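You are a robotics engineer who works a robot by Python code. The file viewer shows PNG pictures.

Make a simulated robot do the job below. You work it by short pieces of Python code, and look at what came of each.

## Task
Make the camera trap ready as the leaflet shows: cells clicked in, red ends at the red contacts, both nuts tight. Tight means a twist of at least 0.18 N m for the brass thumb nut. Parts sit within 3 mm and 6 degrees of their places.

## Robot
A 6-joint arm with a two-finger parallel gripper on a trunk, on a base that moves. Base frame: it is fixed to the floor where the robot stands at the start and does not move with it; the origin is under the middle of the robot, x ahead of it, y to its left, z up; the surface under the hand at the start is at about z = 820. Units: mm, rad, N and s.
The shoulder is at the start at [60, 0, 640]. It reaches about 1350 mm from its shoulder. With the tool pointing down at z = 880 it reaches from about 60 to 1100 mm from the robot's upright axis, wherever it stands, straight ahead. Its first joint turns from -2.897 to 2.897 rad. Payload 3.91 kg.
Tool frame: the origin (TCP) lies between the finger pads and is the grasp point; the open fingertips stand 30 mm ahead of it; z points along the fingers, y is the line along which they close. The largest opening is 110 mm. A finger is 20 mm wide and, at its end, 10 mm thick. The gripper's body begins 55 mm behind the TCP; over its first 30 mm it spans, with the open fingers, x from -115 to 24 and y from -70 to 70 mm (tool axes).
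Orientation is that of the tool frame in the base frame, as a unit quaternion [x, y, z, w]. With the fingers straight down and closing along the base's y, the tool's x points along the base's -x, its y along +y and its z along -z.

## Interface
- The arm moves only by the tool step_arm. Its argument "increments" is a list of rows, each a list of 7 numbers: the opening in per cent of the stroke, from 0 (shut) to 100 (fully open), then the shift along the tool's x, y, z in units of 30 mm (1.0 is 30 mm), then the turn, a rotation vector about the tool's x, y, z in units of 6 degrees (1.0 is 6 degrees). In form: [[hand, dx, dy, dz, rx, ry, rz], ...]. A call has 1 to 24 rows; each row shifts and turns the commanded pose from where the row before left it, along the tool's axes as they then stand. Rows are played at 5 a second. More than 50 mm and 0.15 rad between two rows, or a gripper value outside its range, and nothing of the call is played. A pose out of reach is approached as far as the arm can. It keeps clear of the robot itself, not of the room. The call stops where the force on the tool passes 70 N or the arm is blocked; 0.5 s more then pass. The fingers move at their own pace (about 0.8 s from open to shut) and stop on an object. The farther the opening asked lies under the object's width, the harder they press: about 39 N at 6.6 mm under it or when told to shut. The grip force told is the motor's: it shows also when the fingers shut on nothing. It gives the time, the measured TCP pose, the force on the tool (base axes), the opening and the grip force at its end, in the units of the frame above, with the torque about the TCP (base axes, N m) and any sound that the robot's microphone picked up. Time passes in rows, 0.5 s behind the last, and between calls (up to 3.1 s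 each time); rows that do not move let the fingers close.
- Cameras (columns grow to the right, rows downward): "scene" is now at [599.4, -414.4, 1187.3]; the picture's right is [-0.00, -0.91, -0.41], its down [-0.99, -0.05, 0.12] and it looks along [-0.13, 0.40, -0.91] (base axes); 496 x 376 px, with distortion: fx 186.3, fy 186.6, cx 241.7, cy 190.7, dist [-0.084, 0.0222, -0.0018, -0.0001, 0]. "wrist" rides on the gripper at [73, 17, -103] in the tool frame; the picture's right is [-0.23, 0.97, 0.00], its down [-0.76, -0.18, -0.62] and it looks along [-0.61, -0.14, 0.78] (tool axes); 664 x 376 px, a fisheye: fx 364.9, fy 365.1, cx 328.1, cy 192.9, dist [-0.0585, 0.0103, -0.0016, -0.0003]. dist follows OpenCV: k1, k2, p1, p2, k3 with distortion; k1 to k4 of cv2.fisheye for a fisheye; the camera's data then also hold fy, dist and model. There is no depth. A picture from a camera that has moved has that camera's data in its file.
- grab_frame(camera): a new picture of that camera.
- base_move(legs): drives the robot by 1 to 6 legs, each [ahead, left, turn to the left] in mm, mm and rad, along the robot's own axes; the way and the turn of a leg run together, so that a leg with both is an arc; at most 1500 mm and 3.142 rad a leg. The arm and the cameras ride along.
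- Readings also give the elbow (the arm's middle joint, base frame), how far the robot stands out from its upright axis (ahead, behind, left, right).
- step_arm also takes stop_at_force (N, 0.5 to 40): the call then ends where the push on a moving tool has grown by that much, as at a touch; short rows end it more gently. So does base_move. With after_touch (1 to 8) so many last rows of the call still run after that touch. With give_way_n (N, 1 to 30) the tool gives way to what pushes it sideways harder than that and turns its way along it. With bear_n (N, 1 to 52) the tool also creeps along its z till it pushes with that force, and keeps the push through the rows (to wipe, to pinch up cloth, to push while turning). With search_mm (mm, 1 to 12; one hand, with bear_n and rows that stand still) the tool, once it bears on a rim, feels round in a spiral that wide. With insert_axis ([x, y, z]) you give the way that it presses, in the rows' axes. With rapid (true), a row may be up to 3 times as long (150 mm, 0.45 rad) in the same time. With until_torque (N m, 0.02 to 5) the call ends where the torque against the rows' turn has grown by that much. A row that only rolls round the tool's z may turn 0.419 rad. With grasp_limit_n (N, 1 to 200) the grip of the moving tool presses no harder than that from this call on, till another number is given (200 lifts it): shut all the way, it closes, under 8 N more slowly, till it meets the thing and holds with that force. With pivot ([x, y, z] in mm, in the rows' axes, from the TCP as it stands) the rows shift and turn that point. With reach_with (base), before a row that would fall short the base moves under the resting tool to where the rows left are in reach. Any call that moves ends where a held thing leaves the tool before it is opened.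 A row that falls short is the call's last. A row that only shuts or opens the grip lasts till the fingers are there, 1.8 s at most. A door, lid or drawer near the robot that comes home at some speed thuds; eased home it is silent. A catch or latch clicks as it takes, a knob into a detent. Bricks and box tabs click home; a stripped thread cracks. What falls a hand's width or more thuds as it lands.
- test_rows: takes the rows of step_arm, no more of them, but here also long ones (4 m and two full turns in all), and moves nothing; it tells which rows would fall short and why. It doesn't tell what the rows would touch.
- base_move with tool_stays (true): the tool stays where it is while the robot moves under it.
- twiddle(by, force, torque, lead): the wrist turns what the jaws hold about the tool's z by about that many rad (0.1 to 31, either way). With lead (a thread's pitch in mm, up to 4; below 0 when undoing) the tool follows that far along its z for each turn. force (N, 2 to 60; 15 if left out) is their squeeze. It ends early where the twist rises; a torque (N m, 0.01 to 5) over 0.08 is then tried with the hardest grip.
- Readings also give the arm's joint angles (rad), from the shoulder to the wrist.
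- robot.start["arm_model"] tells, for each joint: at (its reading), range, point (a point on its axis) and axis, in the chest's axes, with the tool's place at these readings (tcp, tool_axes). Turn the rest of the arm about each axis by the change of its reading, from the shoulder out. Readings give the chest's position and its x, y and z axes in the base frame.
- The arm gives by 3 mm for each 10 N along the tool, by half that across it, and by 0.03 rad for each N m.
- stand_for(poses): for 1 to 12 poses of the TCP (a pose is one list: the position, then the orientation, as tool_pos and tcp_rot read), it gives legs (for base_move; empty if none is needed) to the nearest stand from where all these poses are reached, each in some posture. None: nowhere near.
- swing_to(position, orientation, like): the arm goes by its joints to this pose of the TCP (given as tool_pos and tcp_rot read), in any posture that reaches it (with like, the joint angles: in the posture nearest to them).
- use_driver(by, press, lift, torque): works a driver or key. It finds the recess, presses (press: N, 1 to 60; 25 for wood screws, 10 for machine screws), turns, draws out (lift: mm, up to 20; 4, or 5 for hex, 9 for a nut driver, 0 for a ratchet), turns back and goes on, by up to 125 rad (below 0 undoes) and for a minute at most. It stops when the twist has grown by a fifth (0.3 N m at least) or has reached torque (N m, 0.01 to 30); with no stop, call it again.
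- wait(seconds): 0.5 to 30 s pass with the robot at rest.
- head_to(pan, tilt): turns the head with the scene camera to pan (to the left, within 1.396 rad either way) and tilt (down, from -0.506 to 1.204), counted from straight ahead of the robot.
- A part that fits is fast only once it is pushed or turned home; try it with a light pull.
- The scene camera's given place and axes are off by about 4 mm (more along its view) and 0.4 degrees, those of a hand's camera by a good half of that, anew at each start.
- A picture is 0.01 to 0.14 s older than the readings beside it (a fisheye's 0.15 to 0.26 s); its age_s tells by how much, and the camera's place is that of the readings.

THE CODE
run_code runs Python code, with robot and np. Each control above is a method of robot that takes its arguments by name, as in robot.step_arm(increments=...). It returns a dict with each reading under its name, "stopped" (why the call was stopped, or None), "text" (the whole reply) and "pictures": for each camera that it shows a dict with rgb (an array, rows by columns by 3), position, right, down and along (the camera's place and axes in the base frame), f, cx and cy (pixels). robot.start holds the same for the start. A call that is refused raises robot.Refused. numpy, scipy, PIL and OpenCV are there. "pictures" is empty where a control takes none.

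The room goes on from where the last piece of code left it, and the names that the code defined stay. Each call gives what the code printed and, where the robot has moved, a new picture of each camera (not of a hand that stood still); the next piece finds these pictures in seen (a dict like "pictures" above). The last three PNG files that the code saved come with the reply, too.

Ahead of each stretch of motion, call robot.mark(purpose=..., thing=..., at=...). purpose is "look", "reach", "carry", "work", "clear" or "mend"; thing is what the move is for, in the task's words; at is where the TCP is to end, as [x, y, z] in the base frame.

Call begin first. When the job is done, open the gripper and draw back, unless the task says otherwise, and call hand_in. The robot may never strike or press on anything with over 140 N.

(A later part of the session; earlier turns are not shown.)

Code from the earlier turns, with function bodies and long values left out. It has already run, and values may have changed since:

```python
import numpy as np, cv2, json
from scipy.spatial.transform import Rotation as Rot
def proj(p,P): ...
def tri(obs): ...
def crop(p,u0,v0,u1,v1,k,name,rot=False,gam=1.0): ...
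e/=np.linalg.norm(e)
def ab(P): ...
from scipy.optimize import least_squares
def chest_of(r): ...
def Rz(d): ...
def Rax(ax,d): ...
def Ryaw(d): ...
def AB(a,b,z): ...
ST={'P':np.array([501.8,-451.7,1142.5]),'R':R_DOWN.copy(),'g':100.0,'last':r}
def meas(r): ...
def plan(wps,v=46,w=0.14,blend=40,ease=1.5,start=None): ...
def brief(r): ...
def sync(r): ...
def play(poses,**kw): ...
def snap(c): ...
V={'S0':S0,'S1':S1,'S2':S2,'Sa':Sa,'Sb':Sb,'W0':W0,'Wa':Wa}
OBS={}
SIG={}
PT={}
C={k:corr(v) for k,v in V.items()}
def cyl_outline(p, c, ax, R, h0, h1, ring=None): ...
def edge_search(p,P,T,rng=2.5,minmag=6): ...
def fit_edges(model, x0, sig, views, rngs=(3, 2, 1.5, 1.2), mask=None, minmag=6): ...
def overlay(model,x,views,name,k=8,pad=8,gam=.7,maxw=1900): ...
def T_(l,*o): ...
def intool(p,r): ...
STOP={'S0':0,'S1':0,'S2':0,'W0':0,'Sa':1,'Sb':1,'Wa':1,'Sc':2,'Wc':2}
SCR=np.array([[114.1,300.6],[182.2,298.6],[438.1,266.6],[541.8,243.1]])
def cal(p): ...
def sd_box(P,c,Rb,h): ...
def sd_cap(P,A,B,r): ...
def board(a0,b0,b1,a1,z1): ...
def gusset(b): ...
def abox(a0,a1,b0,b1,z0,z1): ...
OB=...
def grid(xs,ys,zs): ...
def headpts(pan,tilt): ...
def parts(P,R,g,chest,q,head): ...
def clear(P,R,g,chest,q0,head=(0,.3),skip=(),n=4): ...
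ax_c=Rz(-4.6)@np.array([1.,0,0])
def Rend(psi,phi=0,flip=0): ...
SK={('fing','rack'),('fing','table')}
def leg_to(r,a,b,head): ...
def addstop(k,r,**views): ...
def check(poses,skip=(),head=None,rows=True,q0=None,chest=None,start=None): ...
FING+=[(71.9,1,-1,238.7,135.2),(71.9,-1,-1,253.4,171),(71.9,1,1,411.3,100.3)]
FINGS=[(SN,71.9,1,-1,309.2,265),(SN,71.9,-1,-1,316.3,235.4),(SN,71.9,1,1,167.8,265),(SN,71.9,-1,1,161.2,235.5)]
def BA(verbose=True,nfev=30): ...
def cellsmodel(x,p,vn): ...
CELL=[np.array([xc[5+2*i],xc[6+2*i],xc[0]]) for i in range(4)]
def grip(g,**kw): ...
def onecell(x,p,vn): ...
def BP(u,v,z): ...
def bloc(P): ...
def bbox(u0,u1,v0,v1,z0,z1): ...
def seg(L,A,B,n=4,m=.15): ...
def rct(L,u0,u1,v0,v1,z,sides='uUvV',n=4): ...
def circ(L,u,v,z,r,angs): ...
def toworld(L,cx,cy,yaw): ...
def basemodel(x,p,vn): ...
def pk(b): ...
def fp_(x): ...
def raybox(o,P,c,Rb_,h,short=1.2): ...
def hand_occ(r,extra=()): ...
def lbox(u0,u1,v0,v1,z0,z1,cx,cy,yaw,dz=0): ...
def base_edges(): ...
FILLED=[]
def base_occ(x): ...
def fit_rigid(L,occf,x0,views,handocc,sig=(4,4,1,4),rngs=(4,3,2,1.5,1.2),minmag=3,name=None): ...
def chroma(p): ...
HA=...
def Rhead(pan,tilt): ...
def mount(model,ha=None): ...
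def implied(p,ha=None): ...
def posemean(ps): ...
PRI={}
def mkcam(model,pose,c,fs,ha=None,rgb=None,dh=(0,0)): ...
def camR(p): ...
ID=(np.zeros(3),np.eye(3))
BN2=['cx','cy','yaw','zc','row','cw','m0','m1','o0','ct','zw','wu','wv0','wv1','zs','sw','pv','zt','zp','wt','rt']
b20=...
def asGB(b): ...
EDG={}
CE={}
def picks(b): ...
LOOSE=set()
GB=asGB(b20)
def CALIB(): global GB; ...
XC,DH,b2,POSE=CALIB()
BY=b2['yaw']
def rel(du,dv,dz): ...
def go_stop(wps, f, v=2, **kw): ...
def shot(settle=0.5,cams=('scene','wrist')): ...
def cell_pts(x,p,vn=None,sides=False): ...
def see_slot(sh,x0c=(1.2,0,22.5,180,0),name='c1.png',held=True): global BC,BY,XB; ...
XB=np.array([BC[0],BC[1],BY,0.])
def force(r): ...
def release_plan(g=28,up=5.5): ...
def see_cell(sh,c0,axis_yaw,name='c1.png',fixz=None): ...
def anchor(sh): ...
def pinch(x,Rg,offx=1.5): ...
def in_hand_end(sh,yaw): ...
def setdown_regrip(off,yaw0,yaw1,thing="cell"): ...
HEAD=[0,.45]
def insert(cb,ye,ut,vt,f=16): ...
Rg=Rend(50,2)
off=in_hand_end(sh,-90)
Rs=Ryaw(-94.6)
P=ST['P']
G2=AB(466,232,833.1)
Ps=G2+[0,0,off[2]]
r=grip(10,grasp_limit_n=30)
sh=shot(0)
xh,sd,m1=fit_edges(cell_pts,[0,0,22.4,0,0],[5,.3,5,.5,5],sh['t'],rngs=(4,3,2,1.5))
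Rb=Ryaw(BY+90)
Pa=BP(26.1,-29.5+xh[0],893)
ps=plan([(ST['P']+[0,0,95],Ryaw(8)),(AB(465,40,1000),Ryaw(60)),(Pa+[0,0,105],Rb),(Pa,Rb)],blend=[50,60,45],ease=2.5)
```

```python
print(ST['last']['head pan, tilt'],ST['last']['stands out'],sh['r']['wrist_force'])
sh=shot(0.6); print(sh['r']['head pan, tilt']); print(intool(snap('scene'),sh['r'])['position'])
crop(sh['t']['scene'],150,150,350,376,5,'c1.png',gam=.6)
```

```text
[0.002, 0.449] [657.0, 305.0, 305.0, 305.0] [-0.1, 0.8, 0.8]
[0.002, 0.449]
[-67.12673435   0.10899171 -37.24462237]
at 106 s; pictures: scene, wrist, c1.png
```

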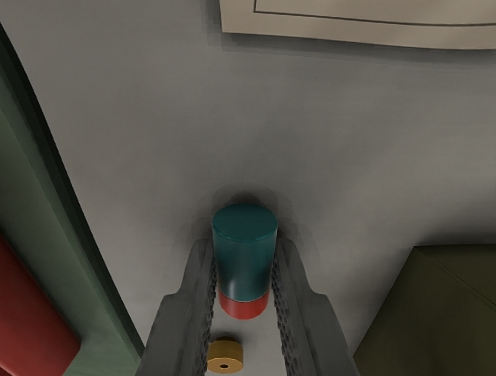

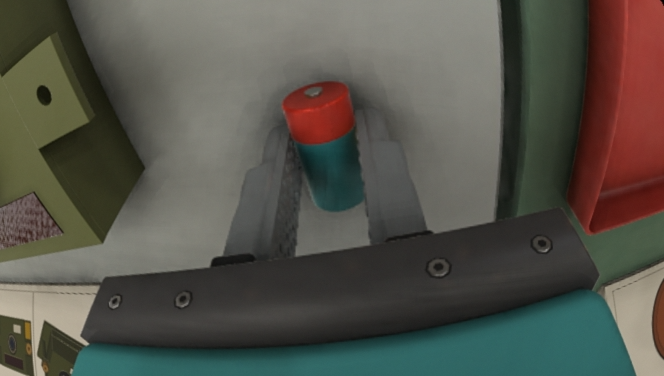

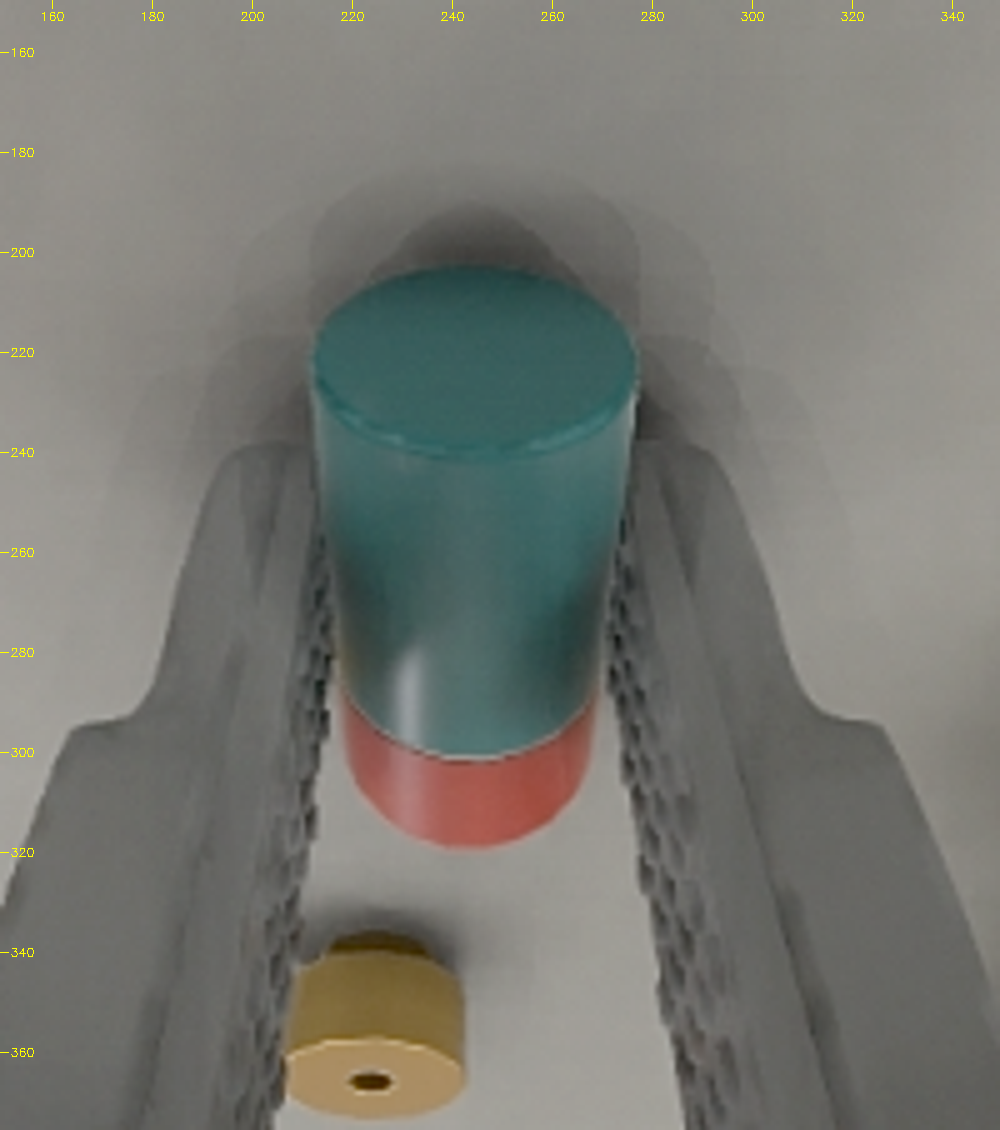

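```python
def fing_outline(w,g):
    L=[]
    for s_ in (1,-1):
        h=w/2
        seg(L,[-10,s_*(h+g[0]),26],[-10,s_*(h+g[1]),9],6); seg(L,[-10,s_*(h+g[2]),2],[-10,s_*(h+g[3]),-14],6)
        seg(L,[-10,s_*(h+12.5),g[4]],[-10,s_*(h+15),g[4]],4); seg(L,[-10,s_*(h+3),g[5]],[-10,s_*(h+8),g[5]],4)
    L=np.array(L); return L[:,:3],L[:,3:]
ref={'Se':71.9,'Sf':25.2,'Sg':25.2,'Sh':25.2}
vs={vn:mkcam('radial',ID,XC[:6],XC[12],(0,.452),V[vn]['rgb']) for vn in ref}
FG,sd,md=fit_edges(lambda x,p,vn:fing_outline(ref[vn],x),[10.3,10.5,15.7,15.7,5,30],[2]*6,vs,rngs=(3,2,1.5,1.2),minmag=3); print(FG.round(2),md)
overlay(lambda x,p,vn:fing_outline(ref[vn],x),FG,vs,'c1.png',gam=.6,k=3)
def head_true(rgb,w,ha):
    x=np.zeros(2)
    for rng in (6,4,2.5,1.5):
        p=mkcam('radial',ID,XC[:6],XC[12],ha,rgb,x); P,T=fing_outline(w,FG); q,nn,ok=edge_search(p,P,T,rng,3)
        f=lambda y:np.r_[(((proj(mkcam('radial',ID,XC[:6],XC[12],ha,None,y),P)-q)*nn).sum(1))[ok]/.4,y/.02]
        o=least_squares(f,x,loss='soft_l1',x_scale=.01); x=o.x
    return x,np.median(np.abs(o.fun[:-2]))*.4,ok.sum()
for vn in ref: print(vn,head_true(V[vn]['rgb'],ref[vn],(0,.452)))
print('now',head_true(sh['t']['scene']['rgb'],24.9,(0,.452)))
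def shot(settle=0.5,cams=('scene','wrist')):
    r=robot.wait(seconds=settle) if settle else ST['last']; ST['last']=r; ha=tuple(r['head pan, tilt'])
    ps_={k:snap(k) for k in ('scene','wrist')}
    pose=posemean([implied(ps_['wrist']),implied(ps_['scene'],ha),meas(r)]); dh=(0,0)
    if abs(ha[0])<.01 and abs(ha[1]-.452)<.01:
        ha=(0,.452); dh,m_,k_=head_true(ps_['scene']['rgb'],r['gripper_width'],ha); print('head play',dh.round(4),round(m_,2),k_)
    mk=lambda pose:{k:(mkcam('radial',pose,XC[:6],XC[12],ha,ps_[k]['rgb'],dh) if k=='scene' else mkcam('fisheye',pose,XC[6:12],XC[13],rgb=ps_[k]['rgb'])) for k in cams}
    rr=dict(r); rr['tool_pos']=pose[0]; rr['tcp_rot']=Rot.from_matrix(pose[1]).as_quat()
    return dict(r=rr,pose=pose,w=mk(pose),t=mk(ID))
sh=shot(0); xh,sd,m1=fit_edges(cell_pts,[0,0,22.4,0,0],[5,.3,5,.5,5],sh['t'],rngs=(4,3,2,1.5)); print(xh.round(2),m1)
```

```text
[10.37 10.17 14.54 14.55  4.29 29.43] 0.3018238164245844
Se (array([0.00078243, 0.00103542]), np.float64(0.5092937798344187), np.int64(32))
Sf (array([ 0.00086851, -0.00028279]), np.float64(0.16447569048825403), np.int64(31))
Sg (array([ 0.0012325 , -0.00020656]), np.float64(0.13585196229700955), np.int64(36))
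Sh (array([ 0.00099071, -0.00044485]), np.float64(0.13500598116995738), np.int64(32))
now (array([ 0.01767873, -0.00348898]), np.float64(0.7172959577650471), np.int64(31))
head play [ 0.0177 -0.0024] 0.74 31
[-0.99  0.32 23.14 -0.1  -0.73] 0.14677196372427773
at 106 s; pictures: c1.png
```

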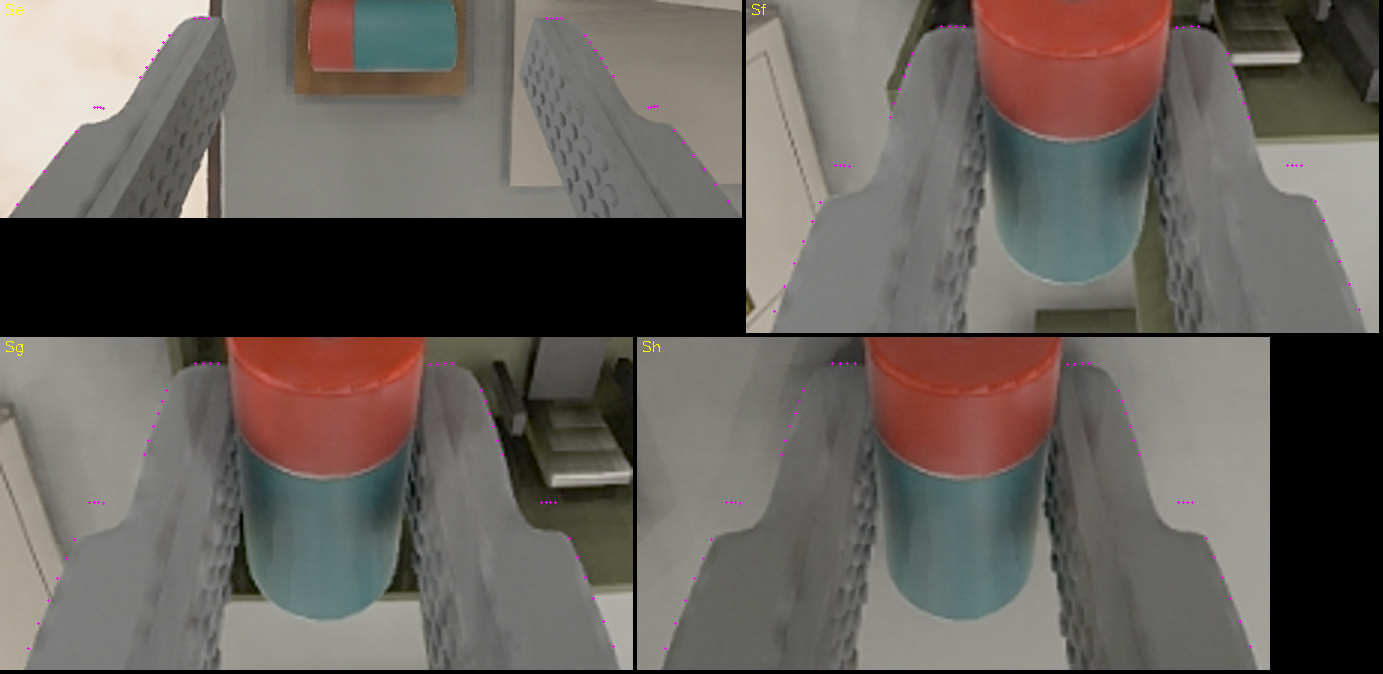

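```python
def fing_outline(w,g):
    L=[]
    for s_ in (1,-1):
        h=w/2
        seg(L,[-10,s_*(h+g[0]),25],[-10,s_*(h+g[1]),5],7); seg(L,[-10,s_*(h+g[2]),-1],[-10,s_*(h+g[3]),-14],7)
        seg(L,[-10,s_*(h+11.6),g[4]],[-10,s_*(h+13.6),g[4]],4); seg(L,[-10,s_*(h+3),g[5]],[-10,s_*(h+7),g[5]],4)
    L=np.array(L); return L[:,:3],L[:,3:]
ref={'Sf':25.2,'Sg':25.2,'Sh':25.2}; vs={k:vs[k] for k in ref}
FG,sd,md=fit_edges(lambda x,p,vn:fing_outline(ref[vn],x),[10.3,10.2,14.5,14.5,.8,29.3],[2]*6,vs,rngs=(3,2,1.5,1.2),minmag=3); print(FG.round(2),md)
for vn,w in list(ref.items())+[('Se',71.9)]: print(vn,head_true(V[vn]['rgb'],w,(0,.452)))
sh=shot(0); vs['now']=sh['t']['scene']; ref['now']=24.9
overlay(lambda x,p,vn:fing_outline(ref[vn],x),FG,{k:vs[k] for k in ('Sg','now')},'c1.png',gam=.6,k=4)
xh,sd,m1=fit_edges(cell_pts,[0,0,22.4,0,0],[5,.3,5,.5,5],sh['t'],rngs=(4,3,2,1.5)); print(xh.round(2),m1); overlay(cell_pts,xh,sh['t'],'c2.png',gam=.6,k=6)
```

```text
[10.59 10.06 14.6  14.48  0.51 29.41] 0.25451723372020213
Sf (array([ 0.00105236, -0.00013688]), np.float64(0.17239105626990364), np.int64(44))
Sg (array([ 0.00124522, -0.00021638]), np.float64(0.1690594064520751), np.int64(43))
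Sh (array([ 0.00100903, -0.00025947]), np.float64(0.13052043962008353), np.int64(43))
Se (array([0.00077494, 0.00226513]), np.float64(0.47866424642015926), np.int64(42))
head play [ 0.0174 -0.0028] 0.72 42
[-1.02  0.3  23.2  -0.18 -0.64] 0.14097340405765735
at 106 s; pictures: c1.png, c2.png
```

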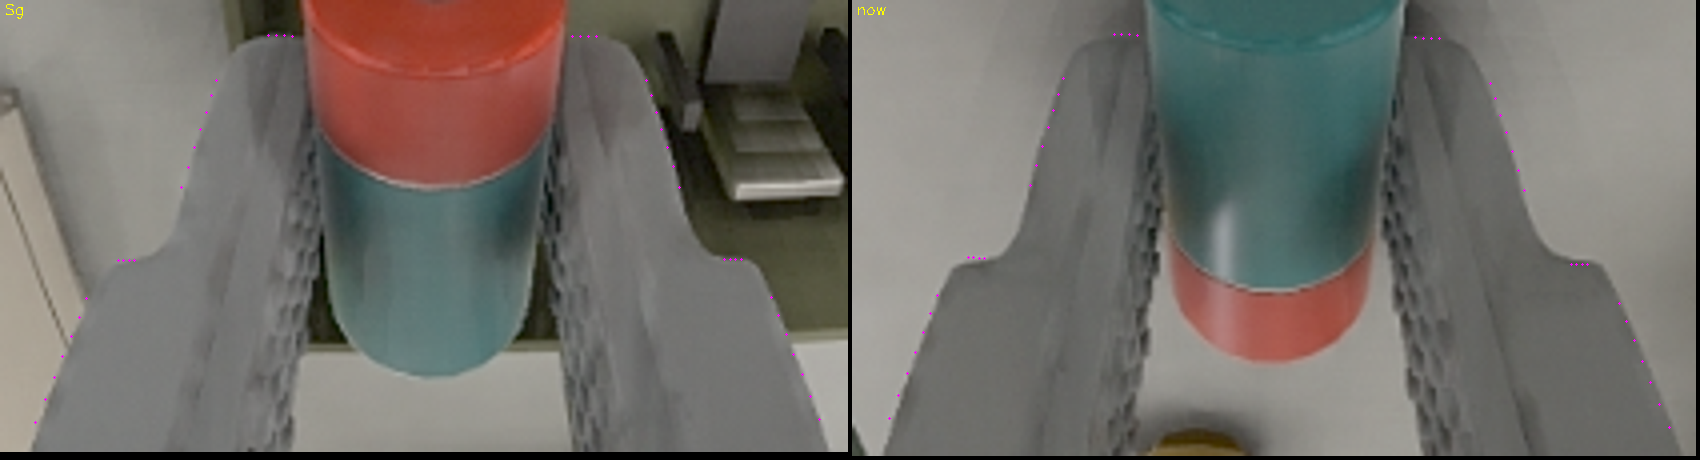

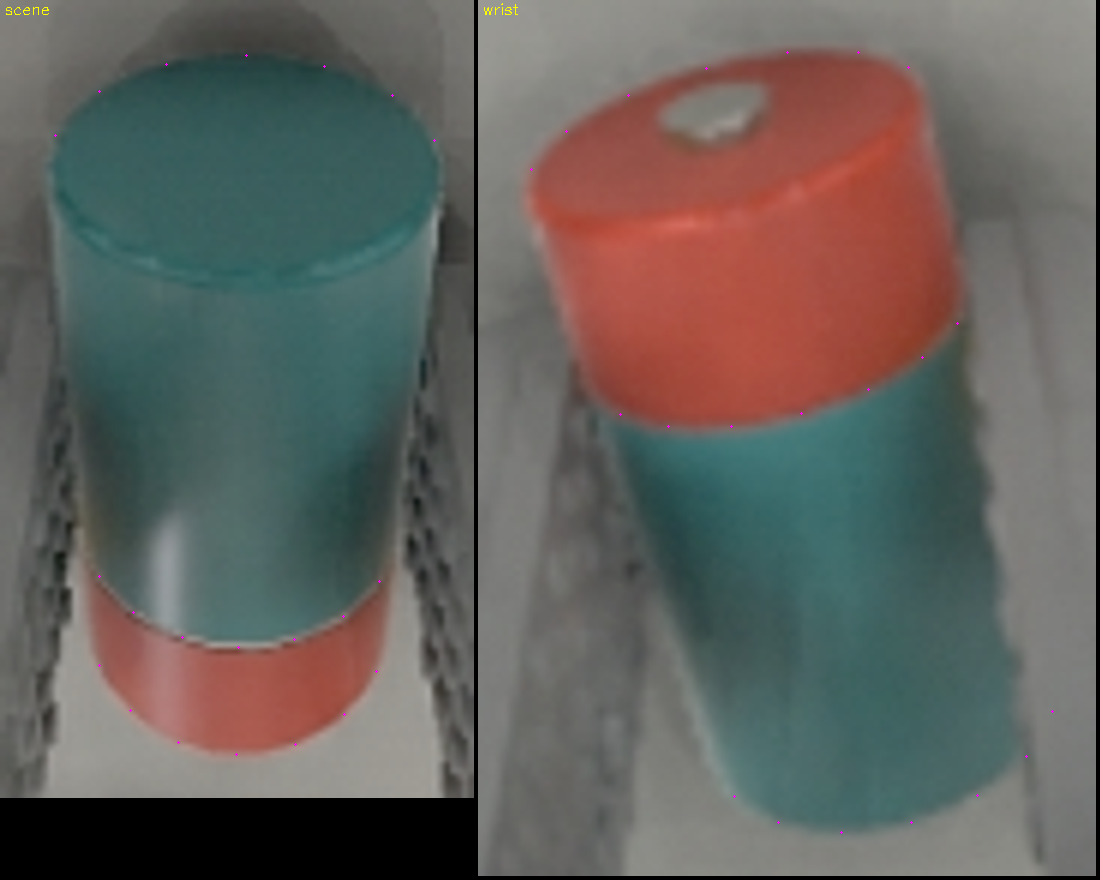

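```python
def cam_true(rgb,w,ha,x0=None,sig=(1,1,1,.02,.02,.02)):
    x=np.zeros(6) if x0 is None else np.array(x0); xp=x.copy(); sig=np.array(sig)
    for rng in (6,4,2.5,1.5):
        p=mkcam('radial',ID,XC[:6]+x,XC[12],ha,rgb); P,T=fing_outline(w,FG); q,nn,ok=edge_search(p,P,T,rng,3)
        f=lambda y:np.r_[(((proj(mkcam('radial',ID,XC[:6]+y,XC[12],ha),P)-q)*nn).sum(1))[ok]/.4,(y-xp)/sig]
        o=least_squares(f,x,loss='soft_l1',x_scale=sig); x=o.x
    return x,np.median(np.abs(o.fun[:-6]))*.4
rgb=sh['t']['scene']['rgb']
for nm,im,w in (('Sg',V['Sg']['rgb'],25.2),('Sh',V['Sh']['rgb'],25.2),('now',rgb,24.9)):
    for sg in ((.01,.01,.01,.03,.03,.03),(3,3,3,1e-4,1e-4,1e-4),(2,2,2,.02,.02,.02)):
        x,m_=cam_true(im,w,(0,.452),sig=sg); print(nm,x[:3].round(2),np.degrees(x[3:]).round(2),round(m_,2))
# far marks tell a turn from a shift
for l in ('leafBL','nutB'):
    p=mkcam('radial',sh['pose'],XC[:6],XC[12],(0,.452),rgb); print(l,proj(p,PT[l]).round(1))
crop(sh['t']['scene'],180,0,300,70,10,'c1.png',gam=.6)
```

```text
Sg [ 0. -0. -0.] [ 0.02 -0.1   0.08] 0.2
Sg [-0.17 -0.06 -0.15] [-0. -0. -0.] 0.17
Sg [ 0.3  -0.09 -0.13] [-0.03 -0.3   0.17] 0.15
Sh [-0. -0. -0.] [ 0.02 -0.08  0.05] 0.14
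Sh [-0.14 -0.07 -0.15] [ 0.  0. -0.] 0.13
Sh [-0.47 -0.05 -0.15] [ 0.02  0.2  -0.15] 0.15
now [-0. -0. -0.] [ 0.35 -1.37  1.03] 0.3
now [-2.34 -0.41  0.11] [0. 0. 0.] 0.16
now [-2.63 -0.01 -0.11] [ 0.35  0.18 -0.11] 0.17
leafBL [219.3  36. ]
nutB [220.  362.8]
at 106 s; pictures: c1.png
```

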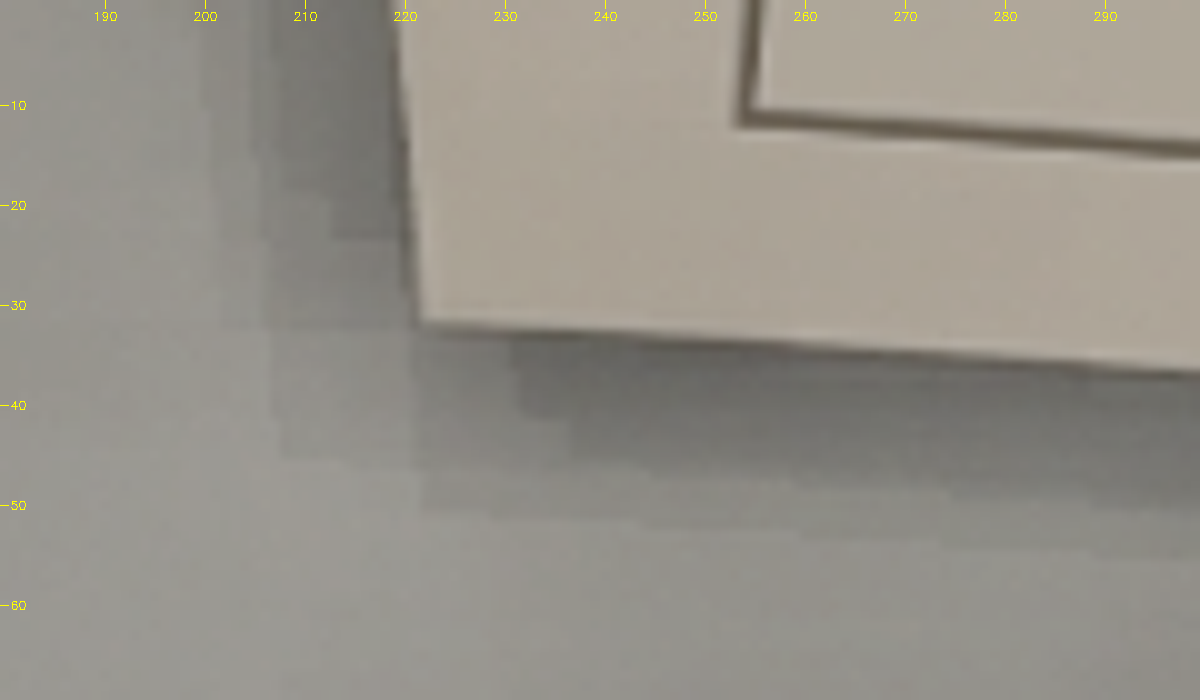

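```python
DW=np.array([-0.8,1.5,0.])
_mk=mkcam
def totool(p,pose):
    q=dict(p); q['position']=pose[1].T@(p['position']-pose[0])
    for k in ('right','down','along'): q[k]=pose[1].T@p[k]
    return q
def scam(pose,c,fs,ha,dw,rgb=None,dh=(0,0)):
    p=_mk('radial',pose,c,fs,ha,rgb,dh); p['position']=p['position']+dw; return p
EXTRA=[]  # (pose, width, q, n, ok) finger outlines at other headings
for pose,w,rgb,x0 in [(sh['pose'],24.9,sh['t']['scene']['rgb'],[-2.3,-.4,0,0,0,0]),(PRI[6],25.2,V['Sg']['rgb'],np.zeros(6)),(PRI[4],71.9,V['Se']['rgb'],np.zeros(6))]:
    p=_mk('radial',ID,XC[:6]+x0,XC[12],(0,.452),rgb); P,T=fing_outline(w,FG); q,nn,ok=edge_search(p,P,T,2,3); EXTRA.append((pose,w,q,nn,ok))
def CALIB():
    global GB
    names=[l for l in OBS if len(OBS[l])>=2]; sts=sorted(PRI); has=sorted(set(HA.values())); vs=list(V)
    X0=np.array([tri([(C[vn],*uv) for vn,uv in OBS[l].items()])[0] for l in names])
    pri=np.r_[.7,.7,.7,[np.radians(.4)]*3,1.5,1.5,2,[np.radians(.25)]*3,.002,.002,2,.5,.7,1,5,5,5, 3,3,.15,.3,1, 3,3,3, [2]*6]
    n0=len(pri); n1=n0+len(BN2); n2=n1+6*len(sts); n3=n2+2*len(has)
    ps=np.array([np.r_[.6,.6,.7,[np.radians(.08)]*3]*(6 if k in LOOSE else 1) for k in sts]); bb0=np.array([b20[k] for k in BN2])
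    IDX={vn:[i for i,l in enumerate(names) if vn in OBS[l]] for vn in vs}
    UV={vn:np.array([OBS[names[i]][vn] for i in IDX[vn]]) for vn in vs}; SG={vn:np.array([SIG.get(names[i],.3) for i in IDX[vn]])[:,None] for vn in vs}
    def cams(x):
        st=x[n1:n2].reshape(-1,6); dh=x[n2:n3].reshape(-1,2); out={}
        poses={k:(PRI[k][0]+t[:3],Rot.from_rotvec(t[3:]).as_matrix()@PRI[k][1]) for k,t in zip(sts,st)}
        for vn in vs:
            if vn[0]=='W': out[vn]=_mk('fisheye',poses[STOP[vn]],x[6:12],x[13],rgb=V[vn]['rgb'])
            else: out[vn]=scam(poses[STOP[vn]],x[:6],x[12],HA[vn],x[26:29],V[vn]['rgb'],dh[has.index(HA[vn])])
        return out,st,dh
    def f(x,det=False):
        global GB
        cs,st,dh=cams(x); X=x[n3:].reshape(-1,3); b=dict(zip(BN2,x[n0:n1]+bb0))
        res={'pri':np.r_[x[:n0]/pri,x[n0:n1]/4,(st/ps).ravel(),(dh/.001).ravel()]}
        w=_mk('fisheye',ID,x[6:12],x[13]); sc=lambda pose:totool(scam(pose,x[:6],x[12],(0,.452),x[26:29],None,dh[has.index((0,.452))]),pose); fp=lambda wd,sx,sy:[sx*(10+x[15]),sy*(wd/2+x[14]),30+x[16]]
        res['fw']=(proj(w,np.array([fp(*t[:3]) for t in FING]))-np.array([t[3:] for t in FING])).ravel()/.7
        res['fs']=(proj(sc(PRI[4]),np.array([fp(*t[1:4]) for t in FINGS]))-np.array([t[4:] for t in FINGS])).ravel()/.6
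        for i,(pose,wd,q,nn,ok) in enumerate(EXTRA): res[f'fo{i}']=((proj(sc(pose),fing_outline(wd,FG+x[29:35])[0])-q)*nn).sum(1)[ok]/.6
        res['scr']=(proj(w,np.array([[24+x[17],y,-64+x[20]] for y in (-45.5-x[18],-25-x[19],25+x[19],45.5+x[18])]))-SCR).ravel()/.4
        for vn,p in (('Sh',sc(PRI[7])),('Wh',w)):
            P,T,tag=cyl_outline(p,np.array([x[21],0,21+x[22]]),np.array([-1.,0,0]),13.05+x[23],-24.1-x[24],24.1+x[24],9.8+x[25]); m=np.array([t!='side' for t in tag]); m[[0,8,9,17]]=False
            ok,q,nn=CE[vn]; res['c'+vn]=((proj(p,P[m][ok])-q)*nn).sum(1)/.5
        Q=Rz(b['yaw']); o_=np.array([b['cx'],b['cy'],0])
        for vn,Lp in picks(b).items(): res['p'+vn]=(proj(cs[vn],np.array([t[0] for t in Lp])@Q.T+o_)-np.array([t[1:] for t in Lp])).ravel()/.5
        GB=asGB(b); P=np.array(base_edges())[:,:3]@Q.T+o_
        for vn,(m,q,nn) in EDG.items(): res['e'+vn]=((proj(cs[vn],P[m])-q)*nn).sum(1)/.7
        for vn in vs:
            if IDX[vn]: res['o'+vn]=((proj(cs[vn],X[IDX[vn]])-UV[vn])/SG[vn]).ravel()
        return res if det else np.concatenate(list(res.values()))
    x0=np.r_[0,0,0,XC[3:12],np.zeros(n3-12),X0.ravel()]; x0[26:29]=DW
    o=least_squares(f,x0,loss='soft_l1',f_scale=1.5,x_scale='jac',max_nfev=20,ftol=1e-4); x=o.x
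    cs,st,dh=cams(x); C.update(cs)
    for k,i in (('radial',0),('fisheye',6)): print(k,x[i:i+3].round(2),np.degrees(x[i+3:i+6]).round(2))
    print('dw',x[26:29].round(2),'fs',x[12:14].round(4),'hand',x[14:21].round(1),'cell',x[21:26].round(2),'dh',dh.round(4).tolist())
    for k,t in zip(sts,st): print('  stop',k,t[:3].round(1),np.degrees(t[3:]).round(2))
    print({k:round(float(np.sqrt(np.mean(v**2))),2) for k,v in f(x,True).items()})
    b=dict(zip(BN2,x[n0:n1]+bb0)); print({k:round(float(v),2) for k,v in b.items()}); GB=asGB(b)
    for l,X in zip(names,x[n3:].reshape(-1,3)): PT[l]=X
    return x,dict(zip(has,dh)),b
nb_=PT['nutB'].copy(); XCold=XC.copy(); XC,DH,b2=CALIB(); DW=XC[26:29]; FG=FG+XC[29:35]; PT['nutB0']=PT['nutB']; PT['nutB']=nb_
print({l:ab(PT[l]).tolist() for l in ('nutA','nutB0','rackNL','rackNR','rackFR','earR','earL','plateBL','ledNL','tag')})
def shot(settle=0.5,cams=('scene','wrist')):
    r=robot.wait(seconds=settle) if settle else ST['last']; ST['last']=r; ha=tuple(r['head pan, tilt'])
    ps_={k:snap(k) for k in ('scene','wrist')}
    pose=posemean([implied(ps_['wrist']),implied(ps_['scene'],ha),meas(r)]); dh=(0,0)
    if abs(ha[0])<.006 and abs(ha[1]-.452)<.006: ha=(0,.452); dh=DH[ha]
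    w={'scene':scam(pose,XC[:6],XC[12],ha,DW,ps_['scene']['rgb'],dh),'wrist':_mk('fisheye',pose,XC[6:12],XC[13],rgb=ps_['wrist']['rgb'])}
    rr=dict(r); rr['tool_pos']=pose[0]; rr['tcp_rot']=Rot.from_matrix(pose[1]).as_quat()
    return dict(r=rr,pose=pose,w={k:w[k] for k in cams},t={k:totool(w[k],pose) for k in cams})
sh=shot(0); xh,sd,m1=fit_edges(cell_pts,[-1,0,23,0,0],[5,.3,5,.5,5],sh['t'],rngs=(4,3,2,1.5)); print(xh.round(2),m1)
```

```text
radial [-0.58  0.4  -0.78] [-0.08  0.79 -0.22]
fisheye [-0.25  0.   -1.52] [-0.12  0.19 -0.2 ]
dw [-0.77  1.38 -0.28] fs [-0.0013 -0.0014] hand [ 1.  -0.2 -0.4 -0.9  1.   0.5 -0.1] cell [ 1.1   1.69 -0.23 -0.41 -0.09] dh [[0.0, 0.0004], [0.0017, -0.0008], [-0.0008, -0.0001], [-0.0003, 0.0001], [-0.0003, 0.0004], [0.0, 0.0]]
  stop 0 [-0.   0.3  0.5] [-0.01  0.02 -0.04]
  stop 1 [-0.1 -0.   0. ] [ 0.02  0.   -0.02]
  stop 2 [ 0.2 -0.  -0.1] [ 0.01 -0.   -0.01]
  stop 3 [-0.3 -0.2  0.3] [-0.03  0.03  0.01]
  stop 4 [-0.2  0.1  0. ] [ 0.    0.01 -0.01]
  stop 5 [-0.1 -0.3 -0.3] [-0.02 -0.03 -0.03]
  stop 6 [ 0.6  0.  -0.3] [ 0.02 -0.03  0.04]
  stop 7 [-0. -0. -0.] [ 0. -0.  0.]
  stop 12 [-1.4 -1.9 -0.1] [-0.31 -0.29 -0.3 ]
  stop 13 [0.5 1.3 0.3] [ 0.14 -0.05 -0.02]
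  stop 14 [-0.9  2.7  2.2] [ 0.01 -0.02  0.2 ]
  stop 15 [-0.5 -0.2 -1.4] [ 0.05  0.16 -0.02]
{'pri': 0.46, 'fw': 0.68, 'fs': 0.68, 'fo0': 0.54, 'fo1': 0.77, 'fo2': 0.76, 'scr': 0.22, 'cSh': 0.95, 'cWh': 0.69, 'pSf': 0.72, 'pWf': 1.44, 'pWg': 1.28, 'pS1': 0.7, 'pWa': 0.32, 'pSd': 0.99, 'eSf': 0.6, 'eSg': 0.62, 'eWf': 1.09, 'eWg': 1.54, 'oS0': 0.37, 'oS1': 0.64, 'oS2': 0.42, 'oSa': 0.44, 'oW0': 0.35, 'oWa': 0.48, 'oSc': 0.22, 'oWc': 0.23, 'oSd': 0.31, 'oWd': 0.08, 'oSe': 0.16, 'oWe': 0.12, 'oWf': 0.64, 'oWg': 0.57}
{'cx': 413.36, 'cy': -298.95, 'yaw': -4.81, 'zc': 853.2, 'row': 26.0, 'cw': 8.77, 'm0': 1.18, 'm1': 4.64, 'o0': 56.14, 'ct': 3.3, 'zw': 872.34, 'wu': 59.51, 'wv0': 62.96, 'wv1': 65.63, 'zs': 832.6, 'sw': 7.8, 'pv': 88.8, 'zt': 927.09, 'zp': 908.91, 'wt': 48.03, 'rt': 2.0}
{'nutA': [831.1, -83.0, 835.6], 'nutB0': [450.5, 243.7, 836.7], 'rackNL': [765.2, 207.3, 824.4], 'rackNR': [772.7, -3.5, 827.1], 'rackFR': [840.9, -1.2, 826.3], 'earR': [411.5, -24.6, 874.1], 'earL': [400.7, 152.6, 873.9], 'plateBL': [744.2, 246.3, 821.1], 'ledNL': [689.9, -248.5, 841.5], 'tag': [378.9, -149.0, 826.6]}
[-1.02  0.22 23.25 -0.5  -0.48] 0.20278709564714253
at 106 s; pictures: none, as the robot has not moved
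```

```python
robot.mark(purpose="carry",thing="cell",at=BP(26,-30,869).round().tolist())
r=play(ps)
sh=shot(0.6); xh,cb,ye=see_slot(sh,xh)
def seated(sh,su,sv,name=None):
    def model(x,p,vn):
        P,T,tag=cyl_outline(p,x[:3],Rz(BY-90)@np.array([1.,0,0]),12.85,-23.7,23.7,9.7); k=np.array([t!='end' for t in tag])&vis[vn]; return P[k],T[k]
    c0=BP(26*su,31.3 if sv>0 else -29.6,846.5+XB[3]); vis={}
    for vn,p in sh['w'].items():
        P,T,tag=cyl_outline(p,c0,Rz(BY-90)@np.array([1.,0,0]),12.85,-23.7,23.7,9.7); m=np.ones(len(P),bool)
        for c,Rb_,h in hand_occ(sh['r'],[((0,0,23),[27,14.5,14.5])] if sh['r']['grip_force']>5 else [])+base_occ(XB)[:-len(FILLED)]: m&=~raybox(np.asarray(p['position']),P,c,Rb_,h)
        vis[vn]=m
    x,sd,md=fit_edges(model,c0,[2,2,3],sh['w'],rngs=(3,2,1.5)); print('seated',su,sv,bloc(x)-[0,0,XB[3]],round(md,2),{k:int(v.sum()) for k,v in vis.items()})
seated(sh,1,1); seated(sh,-1,1)
```

```text
t 110.6 stop: None | pos [ 436.6 -331.6  893.3] ab [ 473.  -277.3  893.3] err [-0.2 -0.   0.3] [ 0.07 -0.25 -0.08] | F [-0.4, 0.9, -1.0] T [0.0, 0.0, 0.02] | w 24.8 gf 27.1 | q [0.805, 0.705, 0.0, 0.867, 0.005, 1.562, -2.787]
   > joints allow a turn about the tool's z of: [5.76, -0.175]
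base [414.21, -298.73, -5.02, 0.42] 0.26 {'scene': 77, 'wrist': 78} | cell in tool [-1.25, -0.3, 23.5, 0.05, -0.19] 0.26 | cell in base [25.64, -28.13, 871.05] yaw err -0.05
seated 1 1 [ 26.14        31.59       847.02346149] 0.17 {'scene': 39, 'wrist': 1}
seated -1 1 [-25.45        31.36       847.08346149] 0.19 {'scene': 39, 'wrist': 11}
at 111 s; pictures: scene, wrist, c1.png
```

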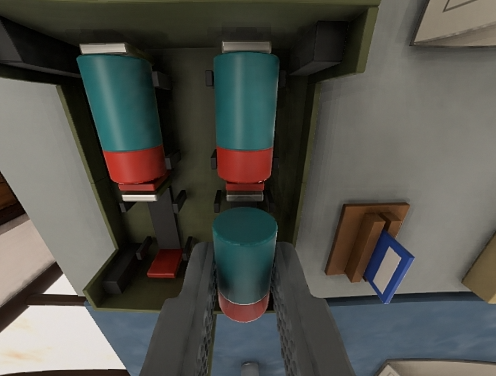

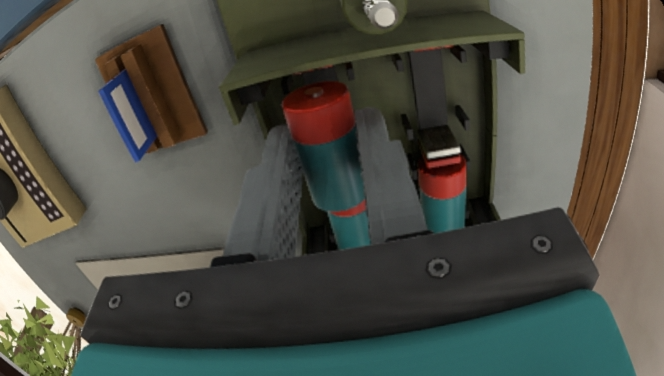

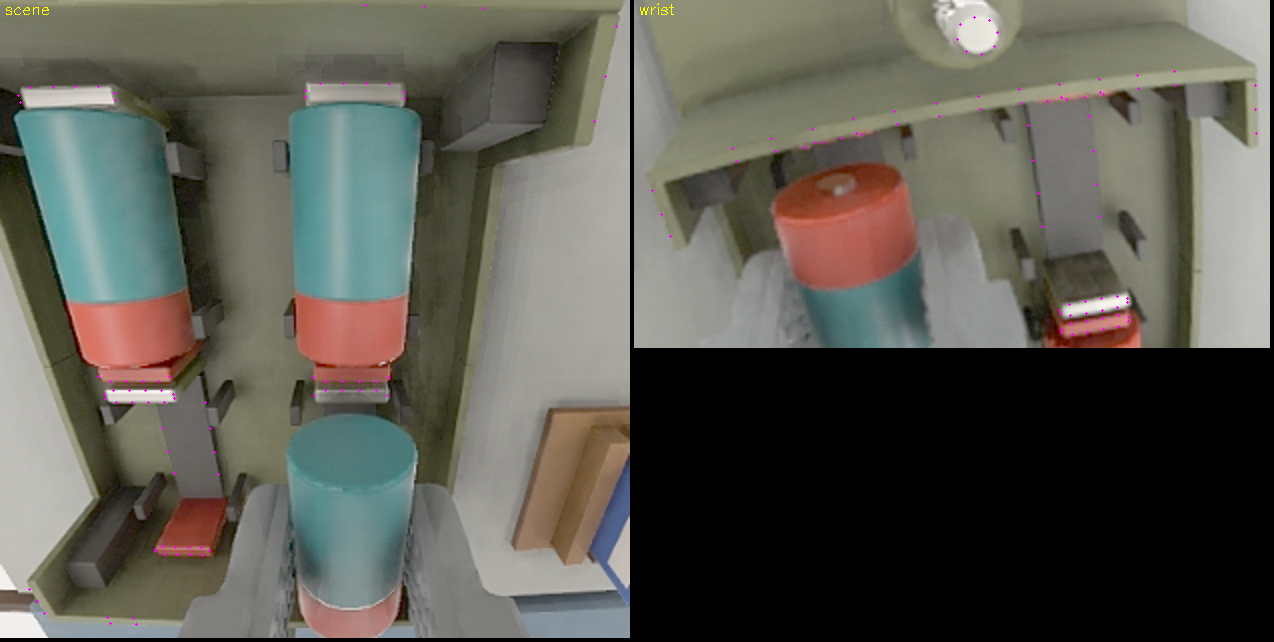

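```python
r=insert(cb,ye,26.1,-29.15)
sh=shot(0.5); xh,cb,ye=see_slot(sh,xh,name=None); print(Rz(-BY)@force(sh['r'])); shcard1=sh
```

```text
t 114.3 stop: stopped in row 12: the force on the tool changed by as much as was asked; the commanded pose now lies on the row's line, as far along as the tool got | pos [ 436.5 -332.1  871. ] ab [ 472.9 -277.8  871. ] err [-0.6  0.5  1.7] [-0.09 -0.24 -0.12] | F [-1.4, 2.1, 0.5] T [-0.03, 0.06, 0.01] | w 24.8 gf 27.2 | q [0.803, 0.703, 0.0, 0.916, 0.002, 1.513, -2.787]
   > joints allow a turn about the tool's z of: [5.76, -0.175]
   > heard: snap
   > stopped in row 12: the force on the tool changed by as much as was asked; the commanded pose now lies on the row's line, as far along as the tool got
[ 25.12 -31.29 871.  ]
base [413.18, -299.16, -4.86, 0.73] 0.22 {'scene': 58, 'wrist': 68} | cell in tool [-1.27, -0.26, 22.86, -0.02, -1.0] 0.31 | cell in base [26.58, -29.57, 846.88] yaw err -0.21
[-1.60862859  1.44883196 -0.1       ]
at 115 s; pictures: scene, wrist
```

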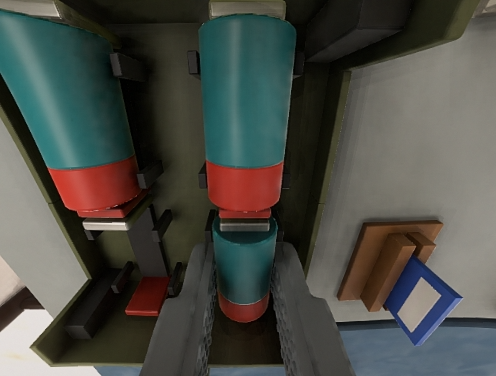

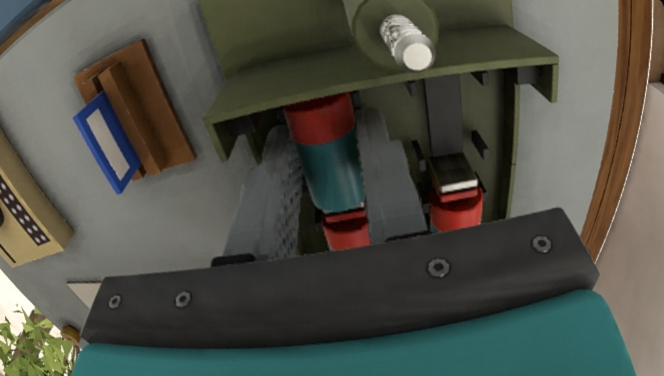

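```python
FILLED.append((1,-1)); anchor(sh)
OB['cells2']=bbox(13,39,-55,-6,820,860)
na=PT['nutA'].copy(); OB['nutA']=lambda P:sd_cap(P,np.r_[na[:2],822],np.r_[na[:2],824],16)
def Rendr(psi,phi=0): return Rax(e,phi)@Rax(ax_c,psi)@Ryaw(85.4)
for sa,sb_ in ((110,-620),(110,-690),(130,-690),(110,-760)):
    ch=(AB(sa,sb_,639.5),Rz(69)); print('stand',sa,sb_)
    for psi,phi in ((48,2),(50,2)):
        R=Rendr(psi,phi); o,q,lim,c=clear(CELL[0]-R@[2,0,24],R,58,ch,[.7,.5,0,1.4,.9,1,-1.4],HEAD,SK,4); print('   c1',psi,o,q.round(2))
    for psi in (10,15,20):
        R=Rendr(psi); o,q,lim,c=clear(na-[0,0,7]-R@[0,0,26],R,45,ch,[.7,.5,0,1.4,.9,1,-1.4],HEAD,SK|{'nutA'},3); print('   nutA',psi,o)
    for nm,P_,yw in (('nutB',nb_+[0,0,20],85),('cover',AB(406,64,905),85),('slot',BP(-26,-30,869),85),('module',AB(740,-284,875),85)):
        o,q,lim,c=clear(P_,Ryaw(yw),40,ch,[.3,.5,0,1.4,0,1.3,-.8],HEAD,SK|{'nutB','hood','module'},2); print('  ',nm,o,q.round(2))
```

```text
stand 110 -620
   c1 48 [(5.9, 'fore', 'leaf'), (26.6, 'wcam', 'table'), (33.4, 'body', 'gusR'), (34.7, 'body', 'rail')] [ 0.73  0.5   0.    1.43  0.91  0.96 -1.46]
   c1 50 [(10.8, 'fore', 'leaf'), (21.2, 'wcam', 'table'), (32.1, 'body', 'gusR'), (34.7, 'body', 'rail')] [ 0.74  0.5   0.    1.44  0.96  0.95 -1.5 ]
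   nutA 10 [(-15.0, 'fore', 'leaf'), (16.4, 'body', 'rail'), (31.1, 'head', 'rail')]
   nutA 15 [(-1.4, 'fore', 'leaf'), (16.5, 'body', 'rail'), (29.3, 'head', 'rail')]
   nutA 20 [(13.7, 'fore', 'leaf'), (16.2, 'body', 'rail'), (28.0, 'head', 'rail')]
   nutB [(58.4, 'body', 'ears'), (61.9, 'head', 'table')] [ 0.04  0.57  0.    1.19  0.    1.38 -0.32]
   cover [(-1.0, 'fing', 'cover'), (-0.3, 'fing', 'ears')] [ 0.16  0.28  0.    1.54  0.    1.33 -0.44]
   slot [(-0.0, 'fing', 'lowN'), (4.1, 'fing', 'cells2')] [ 0.49 -0.18  0.    2.13  0.    1.2  -0.77]
   module [(29.6, 'neck', 'leaf'), (51.3, 'wrist', 'leaf')] [ 0.83  0.24  0.    1.65 -0.    1.25 -1.11]
stand 110 -690
   c1 48 [(14.9, 'fore', 'leaf'), (26.6, 'wcam', 'table'), (33.4, 'body', 'gusR'), (34.7, 'body', 'rail')] [ 0.67  0.57  0.    1.31  0.88  0.94 -1.36]
   c1 50 [(19.9, 'fore', 'leaf'), (21.2, 'wcam', 'table'), (32.1, 'body', 'gusR'), (34.7, 'body', 'rail')] [ 0.67  0.57  0.    1.32  0.93  0.92 -1.41]
   nutA 10 [(-6.6, 'fore', 'leaf'), (16.4, 'body', 'rail'), (31.1, 'head', 'rail')]
   nutA 15 [(7.0, 'fore', 'leaf'), (16.5, 'body', 'rail'), (29.3, 'head', 'rail')]
   nutA 20 [(16.2, 'body', 'rail'), (21.7, 'fore', 'leaf'), (28.0, 'head', 'rail')]
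   nutB [(58.4, 'body', 'ears'), (61.9, 'head', 'table')] [ 0.02  0.71  0.    0.95  0.    1.49 -0.3 ]
   cover [(-1.0, 'fing', 'cover'), (-0.3, 'fing', 'ears')] [ 0.13  0.39  0.    1.38  0.    1.37 -0.41]
   slot [(-0.0, 'fing', 'lowN'), (4.1, 'fing', 'cells2')] [ 0.4  -0.09  0.    2.04  0.    1.19 -0.68]
   module [(29.6, 'neck', 'leaf'), (51.3, 'wrist', 'leaf')] [ 0.75  0.29  0.    1.57 -0.    1.28 -1.03]
stand 130 -690
   c1 48 [(15.8, 'fore', 'leaf'), (26.6, 'wcam', 'table'), (33.4, 'body', 'gusR'), (34.7, 'body', 'rail')] [ 0.65  0.54  0.    1.35  0.89  0.91 -1.37]
   c1 50 [(20.7, 'fore', 'leaf'), (21.2, 'wcam', 'table'), (32.1, 'body', 'gusR'), (34.7, 'body', 'rail')] [ 0.66  0.54  0.    1.37  0.94  0.9  -1.42]
   nutA 10 [(-5.2, 'fore', 'leaf'), (16.4, 'body', 'rail'), (31.1, 'head', 'rail')]
   nutA 15 [(8.3, 'fore', 'leaf'), (16.5, 'body', 'rail'), (29.3, 'head', 'rail')]
   nutA 20 [(16.2, 'body', 'rail'), (22.7, 'fore', 'leaf'), (28.0, 'head', 'rail')]
   nutB [(58.4, 'body', 'ears'), (61.9, 'head', 'table')] [ 0.    0.7   0.    0.97  0.    1.48 -0.28]
   cover [(-1.0, 'fing', 'cover'), (-0.3, 'fing', 'ears')] [ 0.11  0.38  0.    1.4   0.    1.37 -0.39]
   slot [(-0.0, 'fing', 'lowN'), (4.1, 'fing', 'cells2')] [ 0.37 -0.11  0.    2.06  0.    1.19 -0.65]
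   module [(29.6, 'neck', 'leaf'), (51.3, 'wrist', 'leaf')] [ 0.74  0.27  0.    1.61 -0.    1.27 -1.01]
stand 110 -760
   c1 48 [(24.0, 'fore', 'leaf'), (26.6, 'wcam', 'table'), (33.4, 'body', 'gusR'), (34.7, 'body', 'rail')] [ 0.61  0.65  0.    1.17  0.84  0.93 -1.26]
   c1 50 [(21.2, 'wcam', 'table'), (28.9, 'fore', 'leaf'), (32.1, 'body', 'gusR'), (34.7, 'body', 'rail')] [ 0.61  0.65  0.    1.19  0.89  0.92 -1.31]
   nutA 10 [(2.3, 'fore', 'leaf'), (16.4, 'body', 'rail'), (22.3, 'upper', 'pipes')]
   nutA 15 [(15.9, 'fore', 'leaf'), (16.5, 'body', 'rail'), (29.3, 'head', 'rail')]
   nutA 20 [(16.2, 'body', 'rail'), (28.0, 'head', 'rail'), (29.6, 'fore', 'leaf')]
   nutB [(58.4, 'body', 'ears'), (61.9, 'head', 'table')] [ 0.    0.91  0.    0.58  0.    1.65 -0.28]
   cover [(-1.0, 'fing', 'cover'), (-0.3, 'fing', 'ears')] [ 0.1   0.51  0.    1.19  0.    1.44 -0.38]
   slot [(-0.0, 'fing', 'lowN'), (4.1, 'fing', 'cells2')] [ 0.33  0.01  0.    1.94  0.    1.19 -0.61]
   module [(29.6, 'neck', 'leaf'), (51.3, 'wrist', 'leaf')] [ 0.68  0.36  0.    1.48 -0.    1.31 -0.96]
at 115 s; pictures: none, as the robot has not moved
```

```python
P=ST['P']
ps=[(P,ST['R'],28)]+plan([(rel(0,0,80),None,28),(AB(412,-135,1150),Ryaw(25),66)],blend=35,start=(P,ST['R'],28))
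q=check(ps,SK|{'cells2'})
hd=np.radians(69); ca,cb_=120-60*np.cos(np.radians(75.8)),-690-60*np.sin(np.radians(75.8))
leg=leg_to(ST['last'],ca,cb_,hd); print(leg)
x0_,y0_,h0=ST['last']['robot x, y, heading']; hrel=Rz(-np.degrees(h0))@(ps[-1][0]-[x0_,y0_,0])
for t in np.linspace(.001,1,9):
    th=leg[2]*t; Vm=np.array([[np.sin(th),-(1-np.cos(th))],[1-np.cos(th),np.sin(th)]])/th
    c=np.r_[Rz(np.degrees(h0))[:2,:2]@(Vm@np.array(leg[:2])*t)+[x0_,y0_],0]; print(ab(c)[:2],ab(c+Rz(np.degrees(h0+th))@hrel))
```

```text
12 rows; joint margin 0.13 q end [ 0.81  0.47  0.    0.8  -0.    1.87 -1.74] | [(6.2, 'fing', 'lowF', 0), (21.6, 'head', 'studL', 0), (22.0, 'fing', 'wallR', 0), (26.7, 'fing', 'cells', 0), (30.8, 'body', 'studR', 0), (32.7, 'head', 'wallL', 0)]
   test: every row is in reach
[-664.0042539110801, -1433.2357409729461, 1.7042771838760873]
[ 51.8 645. ] [ 412.2 -135.5 1150. ]
[-76.  495.2] [ 441.1 -191.5 1150. ]
[-169.3  321.9] [ 481.2 -240.1 1150. ]
[-223.9  132.7] [ 530.7 -279.2 1150. ]
[-237.3  -63.7] [ 587.3 -307.  1150. ]
[-208.9 -258.5] [ 648.4 -322.1 1150. ]
[-140. -443.] [ 711.5 -324.  1150. ]
[ -33.6 -608.7] [ 773.5 -312.6 1150. ]
[ 105.3 -748.2] [ 831.6 -288.3 1150. ]
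at 115 s; pictures: scene, wrist
```

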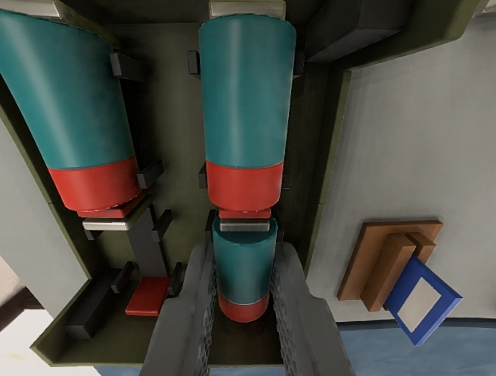

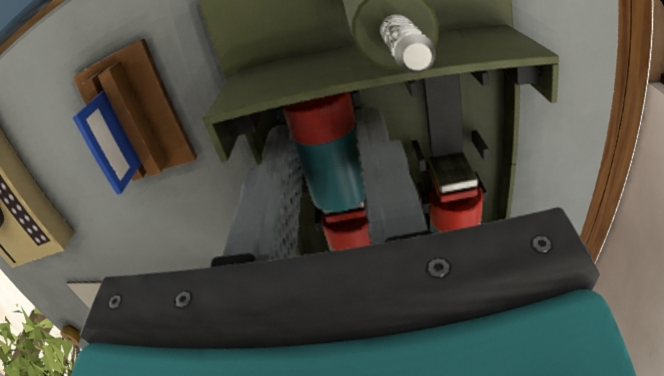

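```python
robot.mark(purpose="clear",thing="cell",at=ps[-1][0].round().tolist())
r=play(ps)
robot.mark(purpose="reach",thing="last cell",at=AB(832,-288,1150).round().tolist())
r=robot.base_move(legs=[[x/2 for x in leg]]*2); sync(r); brief(r); print(r['robot x, y, heading'],ab(r['chest position']))
shR=shot(0.5); anchor(shR)
```

```text
t 118.0 stop: None | pos [ 391.4 -183.3 1149.7] ab [ 410.4 -135.4 1149.7] err [-1.6 -0.2 -0.3] [-0.14  0.09  0.29] | F [-0.6, 0.2, -0.3] T [0.0, -0.02, -0.02] | w 72.4 gf 0.1 | q [0.806, 0.459, 0.0, 0.808, -0.002, 1.869, -1.749]
   > joints allow a turn about the tool's z of: [4.363, -0.873]
t 126.1 stop: None | pos [ 778.6 -369.9 1149.8] ab [ 817.1 -274.6 1149.8] err [0. 0. 0.] [0. 0. 0.] | F [-0.7, 0.2, -0.1] T [0.0, 0.03, -0.01] | w 72.4 gf 0.1 | q [0.805, 0.459, 0.0, 0.808, -0.002, 1.869, -1.747]
   > cut short: leg 1, 2
[5.5, -748.5, 1.209] [ 111.4 -683.5  639.5]
at 127 s; pictures: scene, wrist
```

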